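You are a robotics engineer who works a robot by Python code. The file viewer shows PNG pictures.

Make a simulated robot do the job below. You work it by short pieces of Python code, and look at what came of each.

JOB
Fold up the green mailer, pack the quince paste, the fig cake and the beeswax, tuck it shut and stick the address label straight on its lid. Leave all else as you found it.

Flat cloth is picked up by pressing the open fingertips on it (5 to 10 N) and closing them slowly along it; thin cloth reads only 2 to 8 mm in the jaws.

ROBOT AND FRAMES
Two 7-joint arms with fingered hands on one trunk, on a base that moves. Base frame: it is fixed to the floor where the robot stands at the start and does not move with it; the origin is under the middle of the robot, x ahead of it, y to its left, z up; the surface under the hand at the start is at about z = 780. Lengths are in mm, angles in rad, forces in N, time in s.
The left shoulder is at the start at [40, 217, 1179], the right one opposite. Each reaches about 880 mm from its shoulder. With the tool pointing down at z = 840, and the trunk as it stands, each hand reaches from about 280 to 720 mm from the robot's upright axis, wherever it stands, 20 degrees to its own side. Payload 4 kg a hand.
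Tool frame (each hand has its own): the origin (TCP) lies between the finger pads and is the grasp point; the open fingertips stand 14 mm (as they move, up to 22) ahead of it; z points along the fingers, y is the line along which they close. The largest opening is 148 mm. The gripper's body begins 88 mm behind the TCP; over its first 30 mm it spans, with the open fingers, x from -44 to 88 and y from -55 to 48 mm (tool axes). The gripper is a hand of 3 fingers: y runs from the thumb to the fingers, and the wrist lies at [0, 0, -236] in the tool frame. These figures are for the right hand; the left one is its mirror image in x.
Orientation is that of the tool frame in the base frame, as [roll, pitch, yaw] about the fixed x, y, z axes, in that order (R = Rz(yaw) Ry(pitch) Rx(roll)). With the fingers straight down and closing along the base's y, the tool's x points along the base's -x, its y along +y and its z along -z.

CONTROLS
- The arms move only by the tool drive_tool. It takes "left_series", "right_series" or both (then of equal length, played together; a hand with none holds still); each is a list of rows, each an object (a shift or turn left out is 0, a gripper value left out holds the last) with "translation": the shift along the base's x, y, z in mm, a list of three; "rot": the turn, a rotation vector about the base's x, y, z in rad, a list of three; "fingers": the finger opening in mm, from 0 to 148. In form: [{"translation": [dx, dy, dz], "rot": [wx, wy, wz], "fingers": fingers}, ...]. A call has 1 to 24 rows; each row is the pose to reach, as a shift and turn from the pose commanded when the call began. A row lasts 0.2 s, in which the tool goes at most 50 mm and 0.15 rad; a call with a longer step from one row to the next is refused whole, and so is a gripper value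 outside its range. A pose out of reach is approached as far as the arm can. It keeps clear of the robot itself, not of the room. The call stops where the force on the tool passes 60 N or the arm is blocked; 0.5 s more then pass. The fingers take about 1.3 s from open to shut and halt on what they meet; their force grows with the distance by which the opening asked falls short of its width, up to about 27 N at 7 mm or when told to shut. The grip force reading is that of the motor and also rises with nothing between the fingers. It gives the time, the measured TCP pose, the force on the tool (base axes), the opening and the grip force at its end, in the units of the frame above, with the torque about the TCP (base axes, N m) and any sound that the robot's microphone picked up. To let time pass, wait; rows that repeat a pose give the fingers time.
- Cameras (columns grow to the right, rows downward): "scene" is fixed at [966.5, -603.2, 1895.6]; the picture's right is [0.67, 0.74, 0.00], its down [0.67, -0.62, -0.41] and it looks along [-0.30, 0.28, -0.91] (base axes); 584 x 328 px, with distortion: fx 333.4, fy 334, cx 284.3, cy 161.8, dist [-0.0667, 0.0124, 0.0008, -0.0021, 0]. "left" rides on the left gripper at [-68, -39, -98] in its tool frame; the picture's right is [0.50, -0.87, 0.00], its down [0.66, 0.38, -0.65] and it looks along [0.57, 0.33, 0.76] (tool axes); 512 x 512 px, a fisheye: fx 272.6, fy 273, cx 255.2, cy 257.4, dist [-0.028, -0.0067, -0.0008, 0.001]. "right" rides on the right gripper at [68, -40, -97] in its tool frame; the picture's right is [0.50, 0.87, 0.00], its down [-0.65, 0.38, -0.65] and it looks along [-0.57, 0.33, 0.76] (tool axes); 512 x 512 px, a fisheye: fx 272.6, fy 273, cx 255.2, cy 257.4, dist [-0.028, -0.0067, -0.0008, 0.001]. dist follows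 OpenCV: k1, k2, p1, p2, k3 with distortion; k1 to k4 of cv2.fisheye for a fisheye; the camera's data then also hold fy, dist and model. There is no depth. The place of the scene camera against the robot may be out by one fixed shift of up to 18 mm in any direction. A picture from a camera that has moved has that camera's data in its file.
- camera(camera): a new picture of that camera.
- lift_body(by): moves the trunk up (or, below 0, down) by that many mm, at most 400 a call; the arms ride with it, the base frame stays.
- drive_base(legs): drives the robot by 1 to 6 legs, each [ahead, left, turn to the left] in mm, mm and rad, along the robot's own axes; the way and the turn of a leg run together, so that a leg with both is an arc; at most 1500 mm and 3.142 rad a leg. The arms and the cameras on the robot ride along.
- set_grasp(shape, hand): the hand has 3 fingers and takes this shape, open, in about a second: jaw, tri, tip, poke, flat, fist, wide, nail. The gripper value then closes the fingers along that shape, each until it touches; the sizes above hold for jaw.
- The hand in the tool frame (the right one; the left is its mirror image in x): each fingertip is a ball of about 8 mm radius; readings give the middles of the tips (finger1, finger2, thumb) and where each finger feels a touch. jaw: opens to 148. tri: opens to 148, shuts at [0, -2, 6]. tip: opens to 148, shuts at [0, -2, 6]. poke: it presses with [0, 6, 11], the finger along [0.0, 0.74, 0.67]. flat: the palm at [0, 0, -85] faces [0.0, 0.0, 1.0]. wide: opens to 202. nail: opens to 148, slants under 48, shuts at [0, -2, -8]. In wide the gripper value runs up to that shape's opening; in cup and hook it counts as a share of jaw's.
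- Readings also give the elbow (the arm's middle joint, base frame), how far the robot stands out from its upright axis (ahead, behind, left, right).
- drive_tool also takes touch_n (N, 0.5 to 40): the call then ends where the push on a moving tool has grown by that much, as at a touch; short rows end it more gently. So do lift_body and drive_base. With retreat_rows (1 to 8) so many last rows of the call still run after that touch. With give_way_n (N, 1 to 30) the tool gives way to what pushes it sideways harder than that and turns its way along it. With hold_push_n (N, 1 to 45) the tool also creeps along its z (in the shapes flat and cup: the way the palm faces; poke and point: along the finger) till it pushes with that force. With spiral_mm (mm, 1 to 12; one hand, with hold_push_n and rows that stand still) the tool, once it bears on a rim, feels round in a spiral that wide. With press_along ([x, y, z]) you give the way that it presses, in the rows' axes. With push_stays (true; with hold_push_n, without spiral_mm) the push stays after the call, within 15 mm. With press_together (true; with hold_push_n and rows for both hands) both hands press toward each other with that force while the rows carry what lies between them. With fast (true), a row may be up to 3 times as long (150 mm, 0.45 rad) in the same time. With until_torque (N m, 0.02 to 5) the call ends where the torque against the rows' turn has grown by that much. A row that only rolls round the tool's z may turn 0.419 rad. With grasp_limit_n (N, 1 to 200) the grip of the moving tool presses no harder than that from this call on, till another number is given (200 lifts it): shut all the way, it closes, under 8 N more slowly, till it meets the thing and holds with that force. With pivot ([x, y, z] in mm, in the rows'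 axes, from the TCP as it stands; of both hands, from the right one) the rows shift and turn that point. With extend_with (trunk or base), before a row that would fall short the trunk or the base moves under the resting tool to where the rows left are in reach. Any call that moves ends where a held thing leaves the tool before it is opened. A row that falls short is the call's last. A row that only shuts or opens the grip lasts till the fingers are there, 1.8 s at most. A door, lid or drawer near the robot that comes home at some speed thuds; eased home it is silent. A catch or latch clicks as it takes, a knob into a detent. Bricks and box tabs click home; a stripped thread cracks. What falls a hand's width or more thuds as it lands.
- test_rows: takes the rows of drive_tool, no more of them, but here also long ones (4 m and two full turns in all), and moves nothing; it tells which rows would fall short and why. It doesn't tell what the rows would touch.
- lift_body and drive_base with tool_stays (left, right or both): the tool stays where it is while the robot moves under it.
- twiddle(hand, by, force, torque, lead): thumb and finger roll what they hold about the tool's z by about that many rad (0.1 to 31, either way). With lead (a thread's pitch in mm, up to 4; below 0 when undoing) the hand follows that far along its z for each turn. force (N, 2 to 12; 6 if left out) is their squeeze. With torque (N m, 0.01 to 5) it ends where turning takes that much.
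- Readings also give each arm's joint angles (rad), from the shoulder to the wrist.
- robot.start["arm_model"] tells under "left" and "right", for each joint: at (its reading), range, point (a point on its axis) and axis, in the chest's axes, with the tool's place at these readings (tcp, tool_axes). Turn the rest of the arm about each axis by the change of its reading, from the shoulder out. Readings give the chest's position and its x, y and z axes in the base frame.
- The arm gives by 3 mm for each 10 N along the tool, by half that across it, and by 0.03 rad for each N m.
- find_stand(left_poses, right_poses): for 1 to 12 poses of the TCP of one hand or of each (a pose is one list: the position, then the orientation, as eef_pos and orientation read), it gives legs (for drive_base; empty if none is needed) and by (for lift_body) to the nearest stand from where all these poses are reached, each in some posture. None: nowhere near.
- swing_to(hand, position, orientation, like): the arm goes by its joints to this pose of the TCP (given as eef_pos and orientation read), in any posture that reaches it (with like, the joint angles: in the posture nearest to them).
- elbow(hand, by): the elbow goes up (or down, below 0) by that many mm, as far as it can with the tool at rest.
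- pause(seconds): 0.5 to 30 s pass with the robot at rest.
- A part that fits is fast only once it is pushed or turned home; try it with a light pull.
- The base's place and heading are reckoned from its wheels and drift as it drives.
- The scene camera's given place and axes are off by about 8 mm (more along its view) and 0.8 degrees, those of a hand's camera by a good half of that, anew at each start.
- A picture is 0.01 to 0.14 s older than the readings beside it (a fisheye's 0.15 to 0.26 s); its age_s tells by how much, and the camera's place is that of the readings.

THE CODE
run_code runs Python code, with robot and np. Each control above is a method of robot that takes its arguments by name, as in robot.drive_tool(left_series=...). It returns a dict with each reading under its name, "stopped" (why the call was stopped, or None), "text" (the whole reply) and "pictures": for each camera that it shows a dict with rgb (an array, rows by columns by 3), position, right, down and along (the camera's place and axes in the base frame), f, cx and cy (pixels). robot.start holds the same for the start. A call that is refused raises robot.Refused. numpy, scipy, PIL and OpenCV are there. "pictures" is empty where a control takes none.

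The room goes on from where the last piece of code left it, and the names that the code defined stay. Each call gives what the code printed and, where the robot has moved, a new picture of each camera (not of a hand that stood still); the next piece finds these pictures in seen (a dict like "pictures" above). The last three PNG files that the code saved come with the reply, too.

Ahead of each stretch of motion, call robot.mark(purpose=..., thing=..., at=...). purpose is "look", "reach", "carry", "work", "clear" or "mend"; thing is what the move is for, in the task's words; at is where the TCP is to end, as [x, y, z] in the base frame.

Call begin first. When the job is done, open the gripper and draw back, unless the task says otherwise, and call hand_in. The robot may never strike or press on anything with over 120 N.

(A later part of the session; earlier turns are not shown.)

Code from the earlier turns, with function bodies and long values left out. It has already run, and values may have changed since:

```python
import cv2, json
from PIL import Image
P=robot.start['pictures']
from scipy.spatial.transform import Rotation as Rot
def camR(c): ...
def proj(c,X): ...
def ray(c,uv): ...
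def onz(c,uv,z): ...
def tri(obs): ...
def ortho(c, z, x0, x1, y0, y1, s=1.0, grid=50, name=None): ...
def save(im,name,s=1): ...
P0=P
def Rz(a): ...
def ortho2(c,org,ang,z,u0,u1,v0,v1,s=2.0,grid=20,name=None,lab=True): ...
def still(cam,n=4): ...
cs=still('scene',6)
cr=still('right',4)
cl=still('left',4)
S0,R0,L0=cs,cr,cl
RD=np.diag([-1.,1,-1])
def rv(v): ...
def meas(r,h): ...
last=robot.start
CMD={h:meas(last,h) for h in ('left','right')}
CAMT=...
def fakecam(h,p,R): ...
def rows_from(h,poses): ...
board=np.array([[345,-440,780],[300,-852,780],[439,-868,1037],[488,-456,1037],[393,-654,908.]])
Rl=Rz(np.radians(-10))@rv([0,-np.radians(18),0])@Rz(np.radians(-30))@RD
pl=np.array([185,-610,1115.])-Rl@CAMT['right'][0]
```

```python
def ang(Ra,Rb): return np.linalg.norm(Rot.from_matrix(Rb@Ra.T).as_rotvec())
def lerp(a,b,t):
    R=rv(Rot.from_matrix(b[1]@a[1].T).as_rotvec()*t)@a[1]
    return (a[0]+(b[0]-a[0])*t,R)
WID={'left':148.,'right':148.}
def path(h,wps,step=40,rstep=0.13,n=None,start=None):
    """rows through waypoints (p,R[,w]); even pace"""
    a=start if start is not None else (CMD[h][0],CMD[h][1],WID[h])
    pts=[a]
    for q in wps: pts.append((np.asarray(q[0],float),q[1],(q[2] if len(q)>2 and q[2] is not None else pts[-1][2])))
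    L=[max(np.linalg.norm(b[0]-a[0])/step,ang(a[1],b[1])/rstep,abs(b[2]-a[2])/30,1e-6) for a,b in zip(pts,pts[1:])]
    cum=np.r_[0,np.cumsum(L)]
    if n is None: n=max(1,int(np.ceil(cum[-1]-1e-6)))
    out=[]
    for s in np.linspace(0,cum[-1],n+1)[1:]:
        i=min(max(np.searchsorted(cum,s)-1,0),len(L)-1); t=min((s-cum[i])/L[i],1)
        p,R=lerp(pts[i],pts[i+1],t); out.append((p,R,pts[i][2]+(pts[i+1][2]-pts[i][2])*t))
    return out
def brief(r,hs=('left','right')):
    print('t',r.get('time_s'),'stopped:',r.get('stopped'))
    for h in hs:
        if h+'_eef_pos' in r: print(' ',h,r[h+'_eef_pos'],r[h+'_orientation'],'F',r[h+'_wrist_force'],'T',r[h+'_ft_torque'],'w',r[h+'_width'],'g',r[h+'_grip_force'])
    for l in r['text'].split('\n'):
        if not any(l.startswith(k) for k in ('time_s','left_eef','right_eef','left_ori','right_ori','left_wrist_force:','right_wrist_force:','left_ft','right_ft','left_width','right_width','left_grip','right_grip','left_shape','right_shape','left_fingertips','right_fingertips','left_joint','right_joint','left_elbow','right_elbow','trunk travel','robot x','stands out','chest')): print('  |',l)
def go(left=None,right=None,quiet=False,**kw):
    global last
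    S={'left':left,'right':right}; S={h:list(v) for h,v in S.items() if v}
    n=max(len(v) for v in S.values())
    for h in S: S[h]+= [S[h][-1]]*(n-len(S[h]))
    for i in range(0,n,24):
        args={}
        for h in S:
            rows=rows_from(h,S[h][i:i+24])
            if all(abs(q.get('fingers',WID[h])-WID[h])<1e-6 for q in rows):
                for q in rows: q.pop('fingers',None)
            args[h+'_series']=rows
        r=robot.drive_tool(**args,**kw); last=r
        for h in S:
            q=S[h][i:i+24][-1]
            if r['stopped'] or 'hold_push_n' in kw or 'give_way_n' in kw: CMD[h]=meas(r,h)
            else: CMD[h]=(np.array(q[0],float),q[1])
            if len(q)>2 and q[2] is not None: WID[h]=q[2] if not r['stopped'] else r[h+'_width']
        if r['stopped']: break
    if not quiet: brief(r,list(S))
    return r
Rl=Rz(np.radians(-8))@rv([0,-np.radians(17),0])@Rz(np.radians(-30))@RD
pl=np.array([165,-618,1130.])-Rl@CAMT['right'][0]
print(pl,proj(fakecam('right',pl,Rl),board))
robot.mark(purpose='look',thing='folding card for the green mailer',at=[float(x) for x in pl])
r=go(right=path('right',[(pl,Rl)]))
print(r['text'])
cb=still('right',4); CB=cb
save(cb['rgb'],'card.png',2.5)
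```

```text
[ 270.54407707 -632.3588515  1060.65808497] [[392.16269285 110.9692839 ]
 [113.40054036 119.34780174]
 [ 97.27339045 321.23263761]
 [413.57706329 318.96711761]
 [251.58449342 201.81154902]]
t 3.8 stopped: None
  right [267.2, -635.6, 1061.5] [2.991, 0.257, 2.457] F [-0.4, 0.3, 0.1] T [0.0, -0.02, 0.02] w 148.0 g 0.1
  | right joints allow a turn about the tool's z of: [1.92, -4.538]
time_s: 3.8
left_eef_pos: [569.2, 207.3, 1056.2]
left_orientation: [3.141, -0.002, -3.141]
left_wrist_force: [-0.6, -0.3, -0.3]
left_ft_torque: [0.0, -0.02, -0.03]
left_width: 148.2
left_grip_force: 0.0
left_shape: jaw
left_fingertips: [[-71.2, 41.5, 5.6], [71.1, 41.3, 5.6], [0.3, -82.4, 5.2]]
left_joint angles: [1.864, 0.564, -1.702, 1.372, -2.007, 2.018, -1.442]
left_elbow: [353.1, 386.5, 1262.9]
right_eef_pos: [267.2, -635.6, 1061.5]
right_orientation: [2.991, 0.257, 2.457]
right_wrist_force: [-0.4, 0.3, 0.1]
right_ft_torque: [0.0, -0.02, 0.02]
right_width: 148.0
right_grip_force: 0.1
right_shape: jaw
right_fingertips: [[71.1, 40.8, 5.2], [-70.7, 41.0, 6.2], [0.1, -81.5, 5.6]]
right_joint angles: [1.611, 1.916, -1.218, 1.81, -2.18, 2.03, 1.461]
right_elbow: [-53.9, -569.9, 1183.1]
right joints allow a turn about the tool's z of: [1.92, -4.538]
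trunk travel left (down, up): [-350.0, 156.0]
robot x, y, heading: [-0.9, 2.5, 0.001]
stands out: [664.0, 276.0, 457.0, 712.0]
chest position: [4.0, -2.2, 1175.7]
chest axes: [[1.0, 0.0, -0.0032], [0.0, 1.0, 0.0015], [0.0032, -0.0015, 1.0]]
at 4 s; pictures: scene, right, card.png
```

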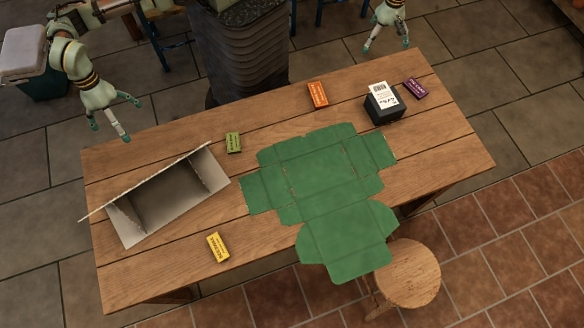

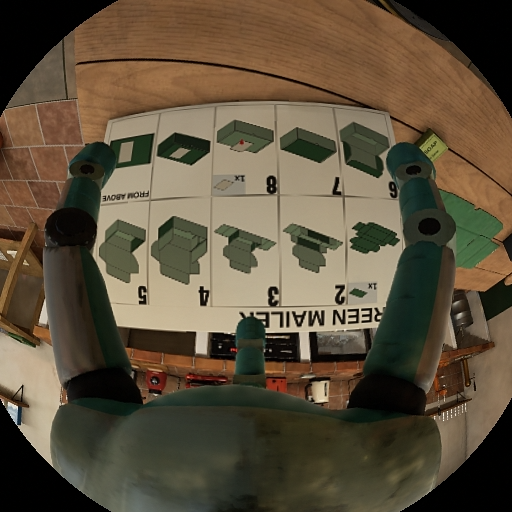

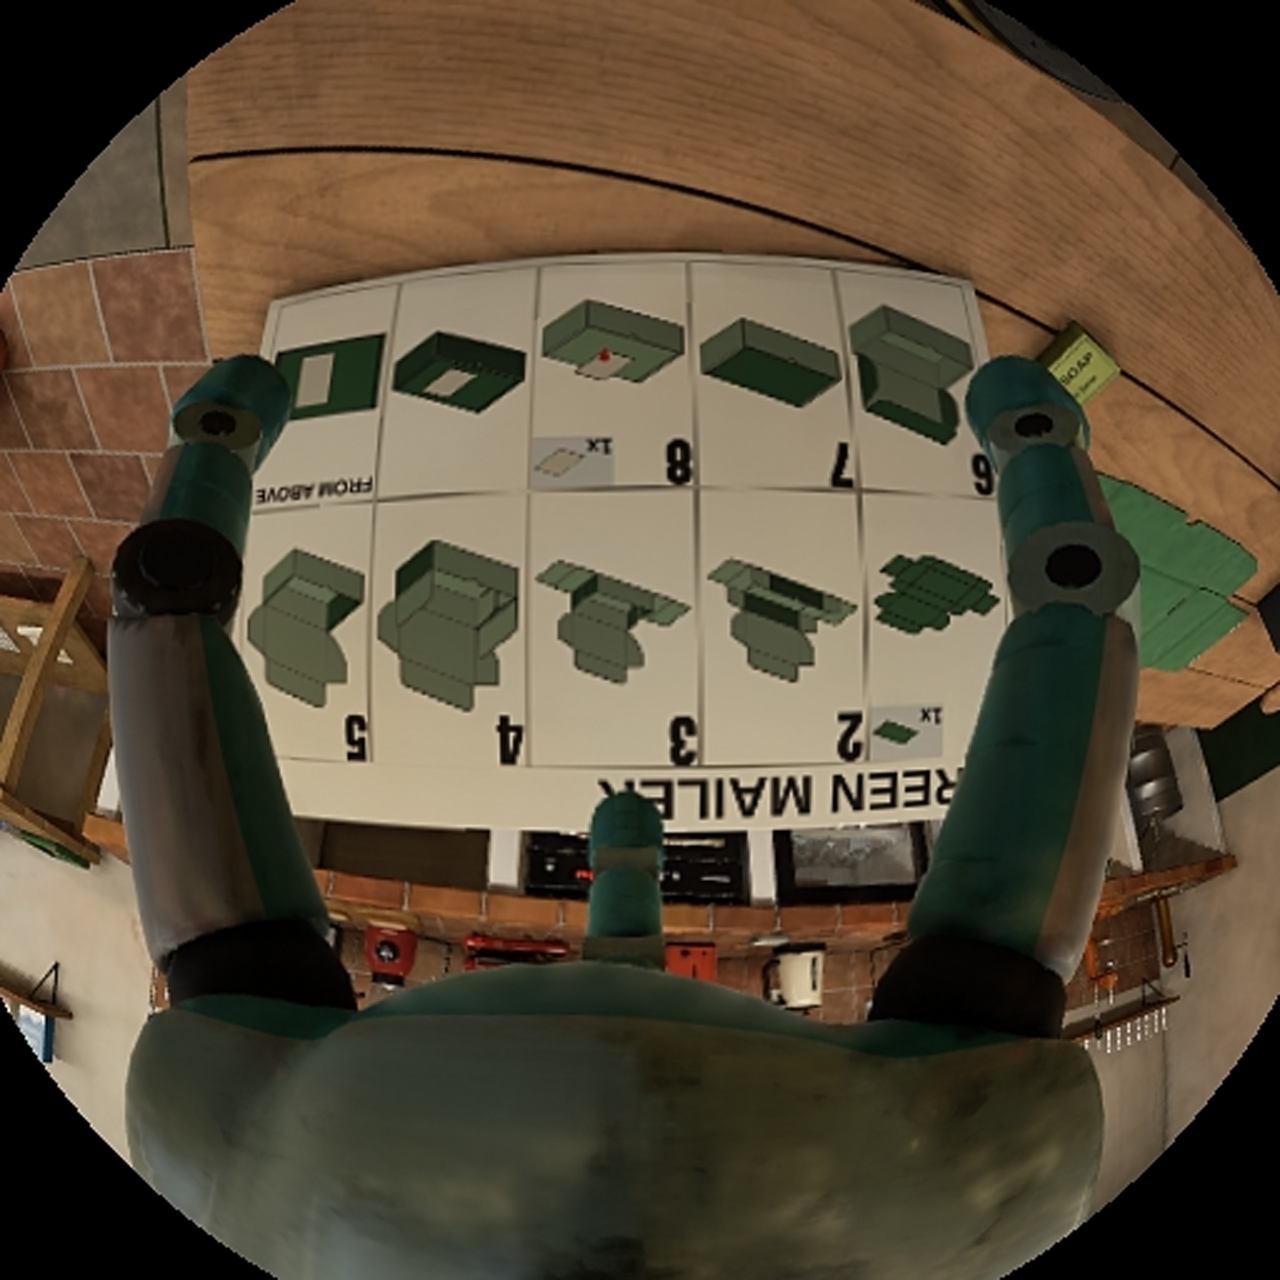

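```python
def plane_view(c,o,ex,ey,w,h,s):
    a=np.arange(int(w*s))/s; b=np.arange(int(h*s))/s
    B,A=np.meshgrid(b,a,indexing='ij')
    uv=proj(c,o+A[...,None]*ex+B[...,None]*ey).astype(np.float32)
    return cv2.remap(c['rgb'],uv[...,0],uv[...,1],cv2.INTER_LANCZOS4)
ex=board[2]-board[3]; ex/=np.linalg.norm(ex); ey=board[0]-board[3]; ey-=ex*(ey@ex); ey/=np.linalg.norm(ey)
im=plane_view(CB,board[3]-ex*10-ey*10,ex,ey,440,320,4)
im=np.clip(im.astype(float)*1.35,0,255).astype(np.uint8)
save(im,'card.png')
```

```text
at 4 s; pictures: card.png
```

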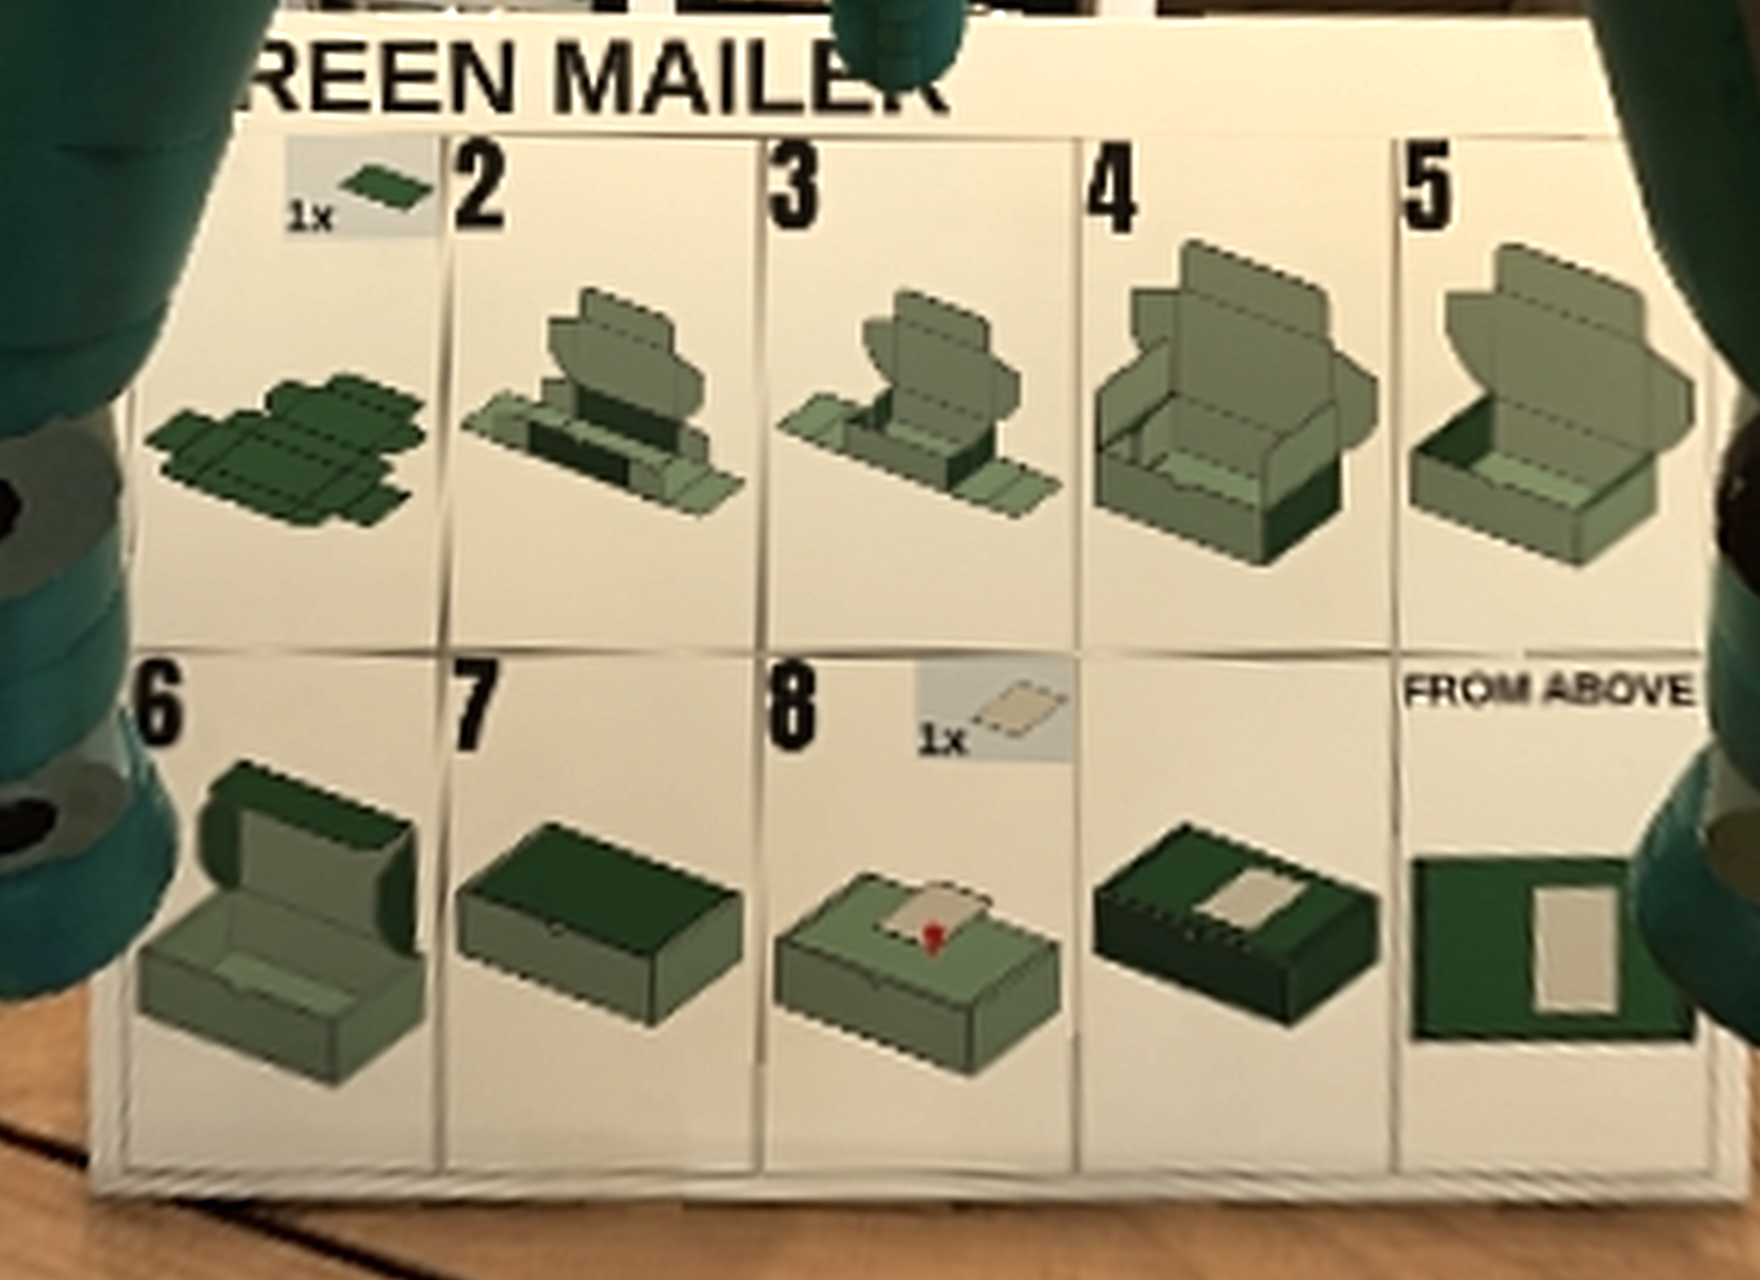

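```python
cs=still('scene',6); S1=cs
im=cs['rgb'].copy()
sub=cv2.resize(np.clip(im[0:140,170:330].astype(float)*2.2,0,255).astype(np.uint8),None,fx=7,fy=7,interpolation=cv2.INTER_CUBIC)
def draw(sub,c,pts,off,s,col,closed=True):
    uv=(proj(c,np.array(pts))-np.array(off)+0.5)*s-0.5
    cv2.polylines(sub,[uv.astype(np.int32)],closed,col,1,cv2.LINE_AA)
for z,hw,col in [(780,150,(255,255,0)),(300,200,(0,255,255))]:
    draw(sub,cs,[[hw,hw,z],[hw,-hw,z],[-hw,-hw,z],[-hw,hw,z]],(170,0),7,col)
t=np.linspace(0,2*np.pi,60)
draw(sub,cs,np.c_[276*np.cos(t),276*np.sin(t),np.full(60,200)],(170,0),7,(255,0,0))
save(sub,'a.png')
sub=cv2.resize(np.clip(L0['rgb'][100:400,250:512].astype(float)*2.5,0,255).astype(np.uint8),None,fx=4,fy=4,interpolation=cv2.INTER_CUBIC)
for z,hw,col in [(780,150,(255,255,0)),(300,200,(0,255,255))]:
    draw(sub,L0,[[hw,hw,z],[hw,0,z],[hw,-hw,z],[-hw,-hw,z],[-hw,hw,z]],(250,100),4,col)
draw(sub,L0,np.c_[276*np.cos(t),276*np.sin(t),np.full(60,200)],(250,100),4,(255,0,0))
save(sub,'b.png')
sub=cv2.resize(np.clip(R0['rgb'][0:260,250:512].astype(float)*2.5,0,255).astype(np.uint8),None,fx=4,fy=4,interpolation=cv2.INTER_CUBIC)
for z,hw,col in [(780,150,(255,255,0)),(300,200,(0,255,255))]:
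    draw(sub,R0,[[hw,y,z] for y in np.linspace(-hw,hw,12)],(250,0),4,col,False)
draw(sub,R0,np.c_[276*np.cos(t),276*np.sin(t),np.full(60,200)],(250,0),4,(255,0,0))
save(sub,'c.png')
# finger joints of the right hand, in the tool frame
ct=fakecam('right',np.zeros(3),np.eye(3))
d1=np.array([0.866,0.5,0]); n1=np.array([0.5,-0.866,0])
for nm,uv,off in [('tip',(409,160),0),('dip',(412.5,170),10),('pip',(429.5,226),12),('base',(386,392),0)]:
    w=ray(ct,uv)[0]; tt=(off-ct['position']@n1)/(w@n1); X=ct['position']+w*tt; print(nm,'r',X@d1,'z',X[2],'dist',tt)
print(proj(ct,np.array([[71.1,40.8,5.2],[-70.7,41,6.2],[0.1,-81.5,5.6]])))
```

```text
tip r 88.70126435218893 z 20.3111627230179 dist 145.70144206885652
dip r 78.9675373746679 z -4.615081307615284 dist 117.53970661421118
pip r 66.86851172213207 z -39.345527495214164 dist 86.86925172588376
base r 37.73921166995365 z -76.92075623624063 dist 73.85340499920298
[[412.03986435 176.88932226]
 [255.93233014 337.27821181]
 [100.61100677 177.02056311]]
at 4 s; pictures: a.png, b.png, c.png
```

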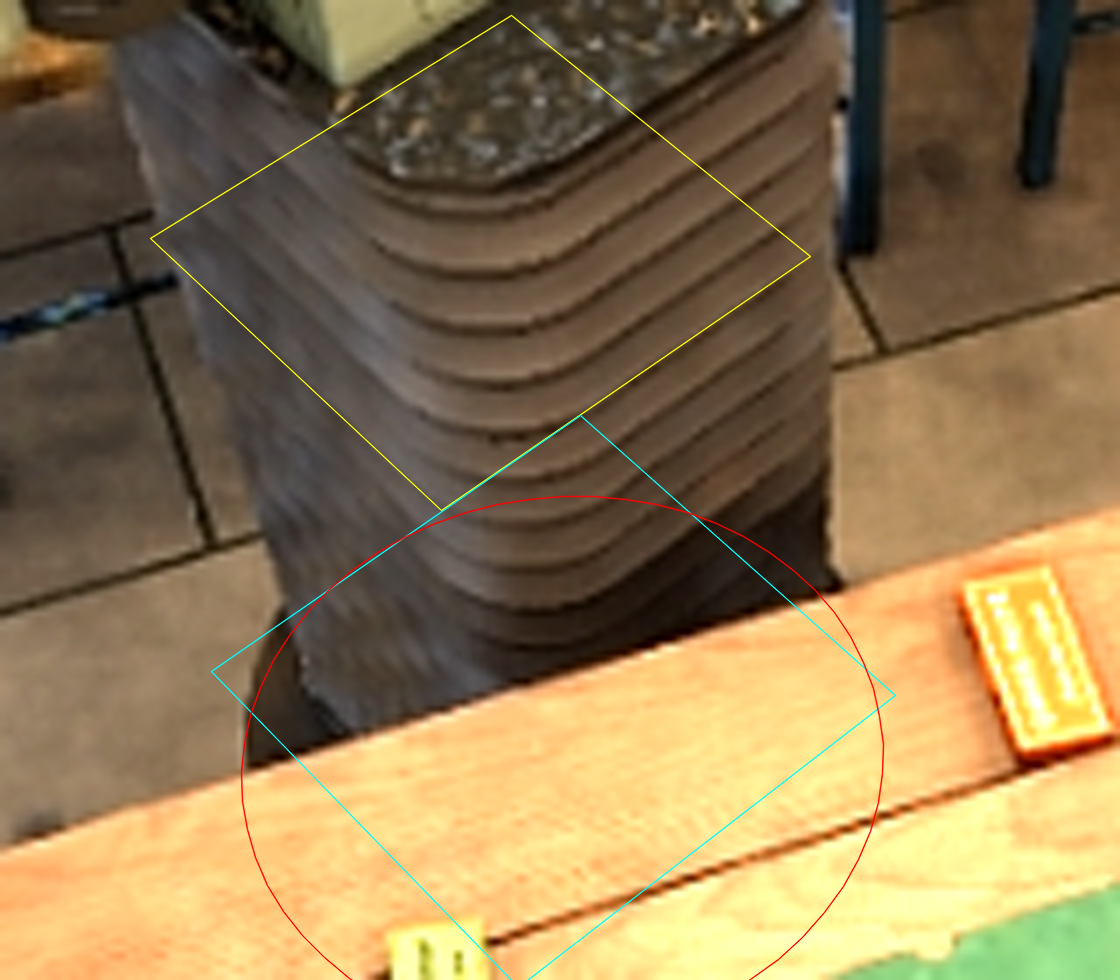

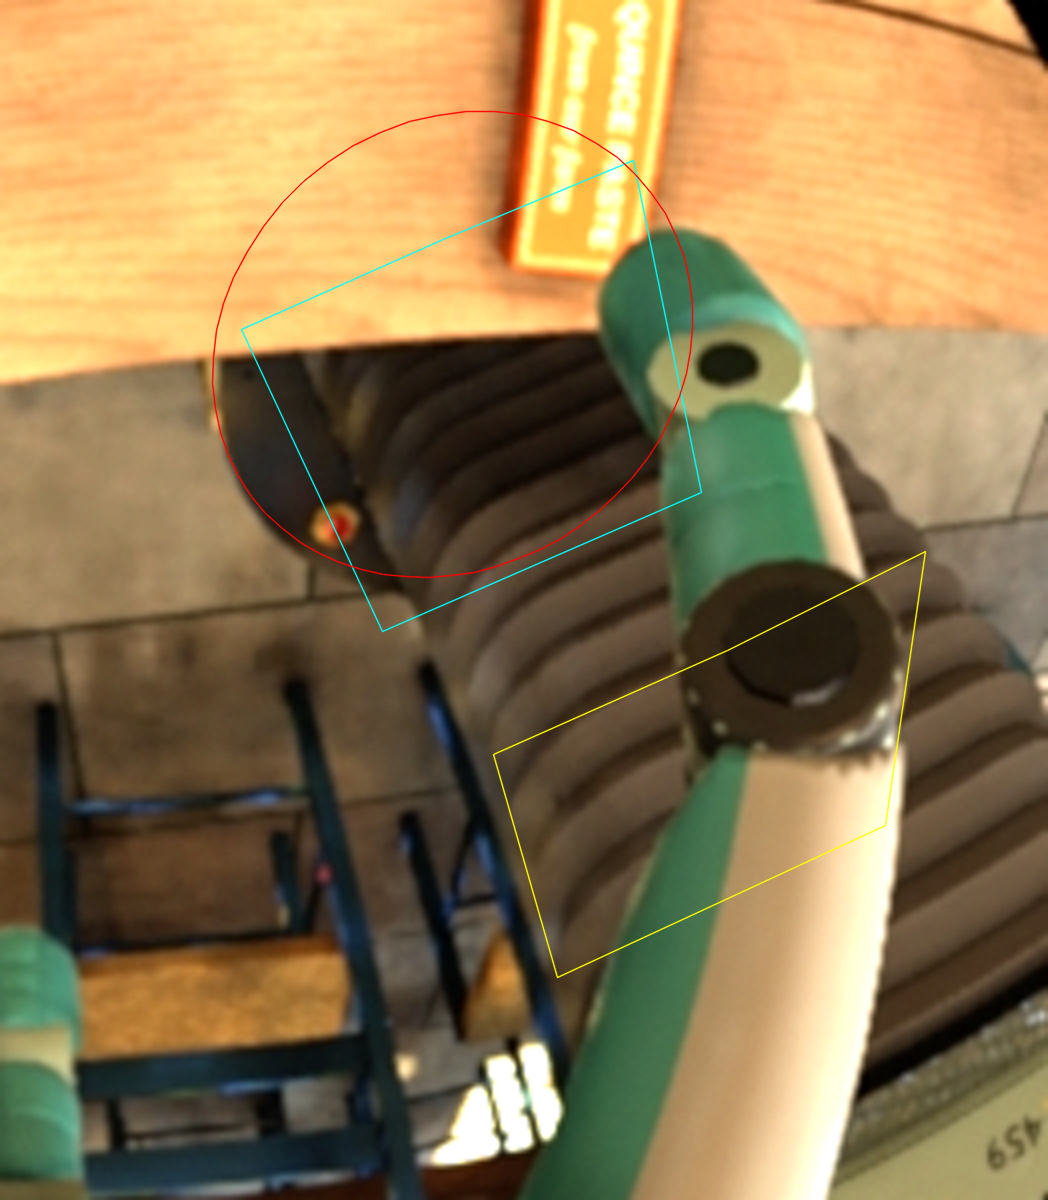

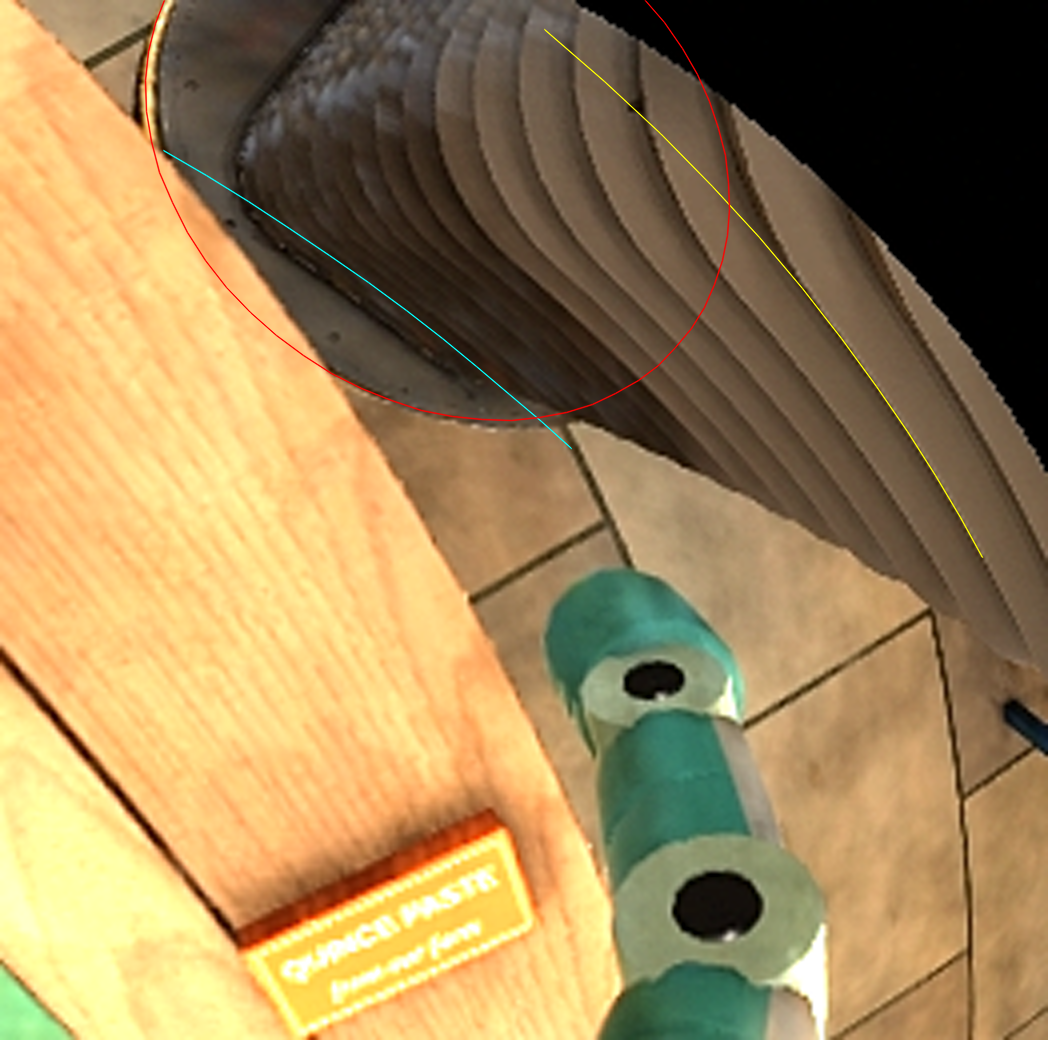

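```python
LOG=[]
def snap(cams=('scene','left','right'),n=3,tag=''):
    out={}
    for cam in cams:
        ims=[]
        for i in range(n):
            r=robot.camera(camera=cam); c=r['pictures'][cam]; ims.append(c['rgb'].astype(float))
        c=dict(c); c['rgb']=np.clip(np.mean(ims[1:] if n>2 else ims,0),0,255).astype(np.uint8); c['name']=cam
        c['read']={k:v for k,v in r.items() if k not in('pictures','text')}
        out[cam]=c
    out['tag']=tag; LOG.append(out); return out
ORG=np.array([709.,-202,780]); ANG=np.radians(-22)
def M(u,v,h=0): return ORG+Rz(ANG)@np.array([u,v,h],float)
def toM(p): return (np.asarray(p,float)-ORG)@Rz(ANG)
robot.mark(purpose='reach',thing='green mailer',at=[float(x) for x in M(-34,268,276)])
r=robot.drive_base(legs=[[157,108,-0.375]]); last=r
print(r['text'])
for h in CMD: CMD[h]=meas(r,h)
s=snap(tag='after drive'); print(s['left']['read'].keys())
```

```text
time_s: 6.2
left_eef_pos: [782.7, 63.6, 1057.9]
left_orientation: [3.139, 0.001, 2.771]
left_wrist_force: [1.0, -0.1, 0.7]
left_ft_torque: [0.02, 0.02, -0.05]
left_width: 148.2
left_grip_force: 0.1
left_shape: jaw
left_fingertips: [[-71.2, 41.5, 5.6], [71.1, 41.3, 5.6], [0.3, -82.4, 5.2]]
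left_joint angles: [1.864, 0.564, -1.702, 1.372, -2.007, 2.018, -1.44]
left_elbow: [643.7, 308.8, 1266.3]
right_eef_pos: [197.1, -612.3, 1060.9]
right_orientation: [2.988, 0.256, 2.086]
right_wrist_force: [-0.2, -0.1, -0.1]
right_ft_torque: [0.01, -0.01, 0.02]
right_width: 148.0
right_grip_force: 0.1
right_shape: jaw
right_fingertips: [[71.1, 40.8, 5.2], [-70.7, 41.0, 6.2], [0.1, -81.5, 5.6]]
right_joint angles: [1.611, 1.916, -1.218, 1.806, -2.18, 2.03, 1.459]
right_elbow: [-81.7, -433.7, 1182.5]
trunk travel left (down, up): [-347.0, 159.0]
robot x, y, heading: [176.4, 76.5, -0.372]
stands out: [663.0, 276.0, 457.0, 713.0]
chest position: [180.2, 74.4, 1175.8]
chest axes: [[0.9318, -0.3629, -0.0025], [0.3629, 0.9318, 0.0017], [0.0017, -0.0025, 1.0]]
dict_keys(['stopped', 'taken'])
at 6 s; pictures: scene, right, left
```

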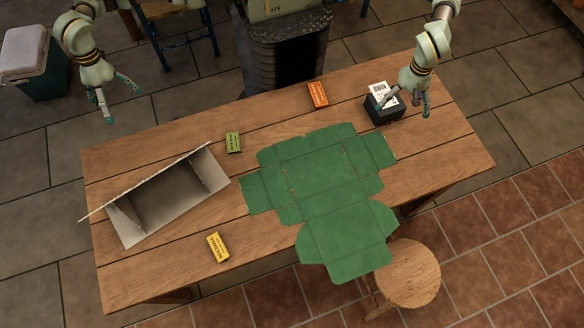

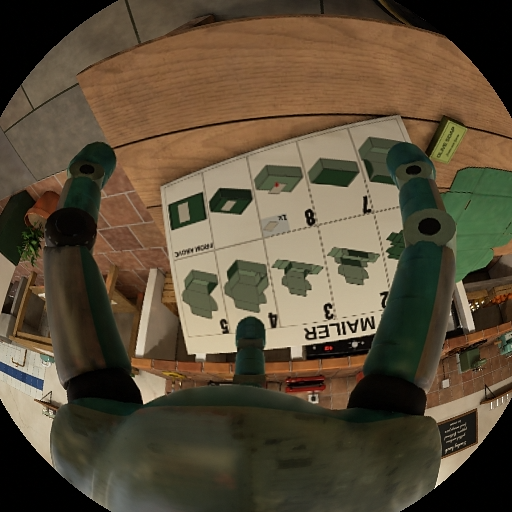

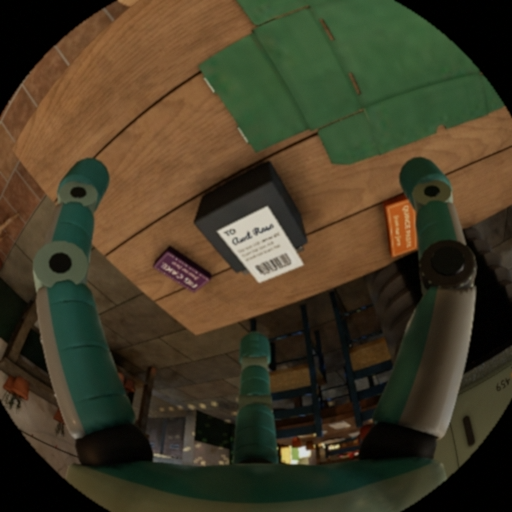

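```python
AM=robot.start['arm_model']
def chest(r): return np.array(r['chest position'],float),np.array(r['chest axes'],float).T
def fk(h,q,r=None):
    m=AM[h]; T=np.eye(3); t=np.zeros(3); pts=[]; axs=[]
    for i in range(7):
        a=np.array(m['axis'][i]); a=a/np.linalg.norm(a); p=np.array(m['point'][i])
        pts.append(T@p+t); axs.append(T@a)
        Ri=rv(a*(q[i]-m['at'][i])); t=T@(p-Ri@p)+t; T=T@Ri
    tcp=T@np.array(m['tcp'])+t; R=T@np.array(m['tool_axes']).T
    cp,cR=chest(r or last)
    return cp+cR@tcp, cR@R, cp+np.array(pts)@cR.T, np.array(axs)@cR.T
def ik(h,p,R,q,r=None,it=40):
    q=np.array(q,float); rg=np.array(AM[h]['range'])
    for _ in range(it):
        tp,tR,pts,axs=fk(h,q,r)
        e=np.r_[(p-tp)/300,Rot.from_matrix(R@tR.T).as_rotvec()]
        if np.linalg.norm(e)<1e-3: break
        J=np.c_[np.cross(axs,tp-pts)/300,axs].T
        dq=J.T@np.linalg.solve(J@J.T+0.003*np.eye(6),e)
        dq*=min(1,0.2/np.abs(dq).max()); q=np.clip(q+dq,rg[:,0]+0.02,rg[:,1]-0.02)
    return q,np.linalg.norm(e[:3])*300,np.linalg.norm(e[3:])
for h in CMD:
    tp,tR,pts,axs=fk(h,last[h+'_joint angles']); print(h,tp-meas(last,h)[0],ang(tR,meas(last,h)[1]),pts[3]-last[h+'_elbow'])
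def RM(yaw=0,lean=0,az=180):
    """tool down, yawed (deg), its wrist leaning by lean deg toward azimuth az (mailer frame: 0 away, 90 left)"""
    a=np.radians(az); axis=np.array([-np.sin(a),np.cos(a),0])
    return Rz(ANG)@rv(axis*np.radians(lean))@Rz(np.radians(yaw))@RD
def tips(h,w):
    r=w/2+8; sx=1 if h=='right' else -1
    return np.array([[sx*0.866*r,0.5*r,6],[-sx*0.866*r,0.5*r,6],[0,-r,6]])
def spheres(h,p,R,w,q=None):
    S=[]
    for tp in tips(h,w):
        d=np.r_[tp[:2]/np.linalg.norm(tp[:2]),0]; b=d*36+np.array([0,0,-88.])
        for t in np.linspace(0,1,7): S.append(np.r_[p+R@(tp+(b-tp)*t),9+5*t])
    for z in (-115,-145,-175,-205): S.append(np.r_[p+R@np.array([0,0,z]),48])
    S.append(np.r_[p+R@np.array([0,0,-236]),60])
    S.append(np.r_[p+R@(CAMT[h][0]+np.array([0,0,-8])),24])
    if q is not None:
        pts=fk(h,q)[2]
        for t in np.linspace(0,1,7): S.append(np.r_[pts[5]+(pts[3]-pts[5])*t,50+12*t])
        for t in np.linspace(0,1,6)[1:]: S.append(np.r_[pts[3]+(pts[1]-pts[3])*t,60])
    return np.array(S)
# refine the stand's corners from the two right-hand views and the scene
cA,cB=CB,LOG[0]['right']
for nm,o in [('bottom right',[(cA,(109,120)),(cB,(160,186))]),('bottom left',[(cA,(389,113)),(cB,(401,116))]),('top right',[(cB,(186,355)),(S1,(78,221.5))])]:
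    X,e=tri(o); print(nm,toM(X).round(),np.round(e,1))
print(toM(board).round())
def quadpts(Q,n=20):
    a,b=np.meshgrid(np.linspace(0,1,n),np.linspace(0,1,n)); a=a.reshape(-1,1); b=b.reshape(-1,1)
    return (Q[0]*(1-a)+Q[1]*a)*(1-b)+(Q[3]*(1-a)+Q[2]*a)*b
OBS={'board':quadpts(board[:4],30)}
dq=np.array([M(-200,275,105),M(-200,395,105),M(-85,395,105),M(-85,275,105)])
OBS['disp']=np.r_[quadpts(dq,10),quadpts(dq-[0,0,50],10)]
def check(left=None,right=None,verbose=True):
    S={'left':left,'right':right}; n=max(len(v) for v in S.values() if v)
    q={h:np.array(last[h+'_joint angles']) for h in S}; worst={}
    for i in range(n):
        sp={}
        for h in S:
            if S[h]:
                a=S[h][min(i,len(S[h])-1)]; q[h],ep,er=ik(h,a[0],a[1],q[h]); w=a[2] if len(a)>2 else WID[h]
                worst[h+' -ikerr']=min(worst.get(h+' -ikerr',(1e9,0)),(-round(ep+er*100,1),i))
            else: a=CMD[h]; w=WID[h]
            sp[h]=spheres(h,a[0],a[1],w,q[h])
            if S[h]:
                for k,Pn in OBS.items():
                    d=(np.linalg.norm(sp[h][:,None,:3]-Pn[None],axis=2).min(1)-sp[h][:,3]); j=d.argmin()
                    worst[h+' '+k]=min(worst.get(h+' '+k,(1e9,0)),(round(d[j]),i,int(j)))
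        d=np.linalg.norm(sp['left'][:,None,:3]-sp['right'][None,:,:3],axis=2)-sp['left'][:,None,3]-sp['right'][None,:,3]
        worst['hands']=min(worst.get('hands',(1e9,0)),(round(d.min()),i,tuple(int(x) for x in np.unravel_index(d.argmin(),d.shape))))
    if verbose:
        print(n,'rows',worst)
        for h in S:
            if S[h]: print(' ',h,q[h].round(2),'elbow',toM(fk(h,q[h])[2][3]).round())
    return worst
print([toM(CMD[h][0]).round() for h in CMD])
Rr=RM(30,20,180); Lr=RM(60,25,90)
pr=path('right',[(M(-320,-300,235),lerp(CMD['right'],(M(0,0),Rr),0.5)[1],90),(M(-165,-45,60),Rr,44)])
plf=path('left',[(M(10,50,60),Lr,0)],n=len(pr))
check(plf,pr)
s=LOG[0]
ortho2(s['left'],ORG,ANG,782,-400,200,-200,600,1.6,20,'a.png');
```

```text
left [-4.47905461  2.06042137  2.75725422] 0.003674465020833249 [-0.67316447  0.38370269  1.76499244]
right [-5.47431857  2.20259887  2.73407625] 0.0054749638962948545 [-3.50205653  0.28647354 -0.35725034]
bottom right [-134. -766.    4.] [0.7 0.7]
bottom left [-243. -368.   10.] [0.1 0.1]
top right [  -1. -723.  261.] [6.9 6.9]
[[-248. -357.    0.]
 [-136. -756.    0.]
 [  -1. -719.  257.]
 [-110. -318.  257.]
 [-124. -537.  128.]]
[array([-31., 274., 278.]), array([-321., -572.,  281.])]
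16 rows {'left -ikerr': (np.float64(-0.0), 0), 'left board': (396, 15, 21), 'left disp': (108, 4, 7), 'right -ikerr': (np.float64(-91.2), 8), 'right board': (82, 15, 33), 'right disp': (278, 15, 12), 'hands': (143, 15, (9, 7))}
  left [ 1.25  0.18 -1.31  0.97 -2.04  1.5  -0.28] elbow [-214.  316.  290.]
  right [ 1.37  0.55 -1.77  2.21 -2.79  1.8   2.23] elbow [-236. -320.  328.]
at 6 s; pictures: a.png
```

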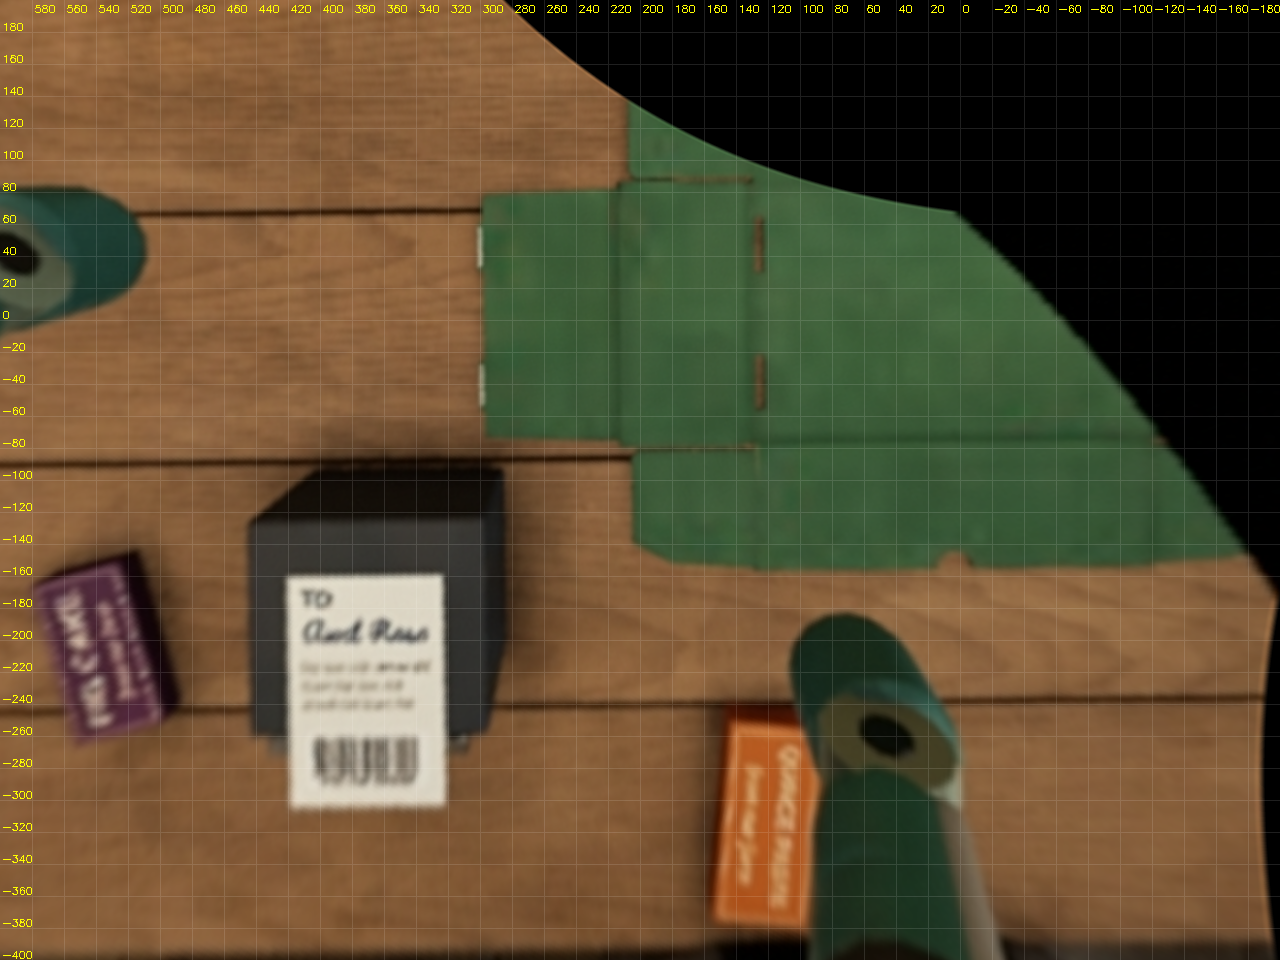

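```python
def test(left=None,right=None):
    a={}
    n=max(len(x) for x in (left,right) if x)
    for h,v in (('left',left),('right',right)):
        if v:
            v=list(v)+[v[-1]]*(n-len(v))
            if n>24: v=[v[int(i)] for i in np.linspace(0,n-1,24)]
            a[h+'_series']=rows_from(h,v)
    print(robot.test_rows(**a)['text'])
Rr=RM(30,20,180); Lr=RM(60,25,90)
pr=path('right',[(M(-260,-330,270),RM(0,10,180),100),(M(-215,-170,190),RM(20,12,180),70),(M(-165,-45,60),Rr,44)])
plf=path('left',[(M(10,50,60),Lr,0)],n=len(pr))
check(plf,pr); test(plf,pr)
```

```text
16 rows {'left -ikerr': (np.float64(-0.0), 0), 'left board': (396, 15, 21), 'left disp': (108, 4, 7), 'right -ikerr': (np.float64(-0.2), 15), 'right board': (79, 15, 33), 'right disp': (278, 15, 12), 'hands': (143, 15, (9, 7))}
  left [ 1.25  0.18 -1.31  0.97 -2.04  1.5  -0.28] elbow [-214.  316.  290.]
  right [ 1.31  0.56 -1.69  2.21 -2.84  1.88  2.16] elbow [-241. -323.  311.]
every row is in reach
left fingertips at the last pose, as now bent (base frame): [[764.0, -92.0, 800.0], [656.0, -168.0, 852.0], [788.0, -221.0, 852.0]]
right fingertips at the last pose, as now bent (base frame): [[469.0, -153.0, 807.0], [603.0, -131.0, 849.0], [550.0, -262.0, 849.0]]
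at 6 s; pictures: scene
```

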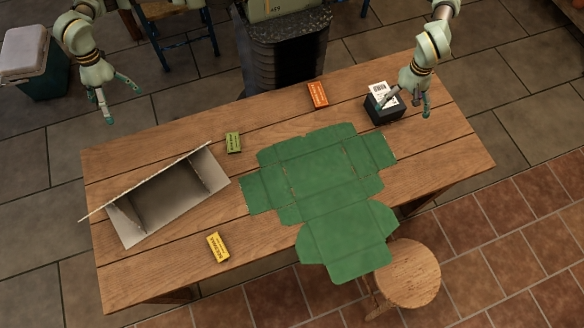

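```python
def mark(purpose,thing,p): robot.mark(purpose=purpose,thing=thing,at=[float(round(x,1)) for x in p])
def snap(cams=('scene','left','right'),n=3,tag=''):
    out={}
    for cam in cams:
        ims=[]
        for i in range(n):
            r=robot.camera(camera=cam); c=r['pictures'][cam]; ims.append(c['rgb'].astype(float))
        c=dict(c); c['rgb']=np.clip(np.mean(ims[1:] if n>2 else ims,0),0,255).astype(np.uint8); c['name']=cam
        out[cam]=c
    out['tag']=tag; out['read']={k:v for k,v in last.items() if k not in('pictures','text')}; LOG.append(out); return out
LOG[0]['read']={k:v for k,v in last.items() if k not in('pictures','text')}
mark('reach','front wall of the green mailer',pr[-1][0])
r=robot.set_grasp(shape='nail',hand='right'); last=r
print(r['right_fingertips'],r['right_width'])
r=go(plf,pr); print(r['text'])
s=snap(tag='pre front')
save(s['right']['rgb'],'a.png',2.5); save(s['left']['rgb'],'b.png',2.5)
save(s['scene']['rgb'][40:260,200:440],'c.png',5)
```

```text
[[71.1, 40.8, 5.2], [-70.7, 41.0, 6.2], [0.1, -81.5, 5.6]] 148.0
t 11.6 stopped: None
  left [737.4, -158.1, 838.6] [-2.909, -0.374, -2.525] F [0.6, -0.4, -0.4] T [-0.01, -0.03, -0.02] w 0.2 g 26.8
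  right [536.1, -181.6, 840.1] [-2.963, 0.303, -2.974] F [-0.4, -0.1, 0.3] T [0.0, 0.02, -0.01] w 42.9 g 0.0
  | left joints allow a turn about the tool's z of: [2.793, -3.491]
  | right joints allow a turn about the tool's z of: [0.873, -6.109]
time_s: 11.6
left_eef_pos: [737.4, -158.1, 838.6]
left_orientation: [-2.909, -0.374, -2.525]
left_wrist_force: [0.6, -0.4, -0.4]
left_ft_torque: [-0.01, -0.03, -0.02]
left_width: 0.2
left_grip_force: 26.8
left_shape: jaw
left_fingertips: [[-5.1, 4.1, 6.2], [4.7, 4.5, 5.9], [0.6, -6.2, 5.7]]
left_joint angles: [1.241, 0.204, -1.304, 1.035, -2.065, 1.499, -0.237]
left_elbow: [630.9, 182.7, 1069.1]
right_eef_pos: [536.1, -181.6, 840.1]
right_orientation: [-2.963, 0.303, -2.974]
right_wrist_force: [-0.4, -0.1, 0.3]
right_ft_torque: [0.0, 0.02, -0.01]
right_width: 42.9
right_grip_force: 0.0
right_shape: nail
right_fingertips: [[25.3, 15.5, -8.2], [-26.5, 15.2, -8.2], [0.0, -29.9, -7.8]]
right_joint angles: [1.349, 0.562, -1.74, 2.253, -2.84, 1.857, 2.218]
right_elbow: [369.3, -412.6, 1102.7]
left joints allow a turn about the tool's z of: [2.793, -3.491]
right joints allow a turn about the tool's z of: [0.873, -6.109]
trunk travel left (down, up): [-347.0, 159.0]
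robot x, y, heading: [176.4, 76.5, -0.372]
stands out: [704.0, 276.0, 339.0, 453.0]
chest position: [183.9, 75.3, 1176.9]
chest axes: [[0.9318, -0.3628, -0.0049], [0.3628, 0.9319, 0.0004], [0.0044, -0.0022, 1.0]]
at 12 s; pictures: scene, right, left, a.png, b.png, c.png
```

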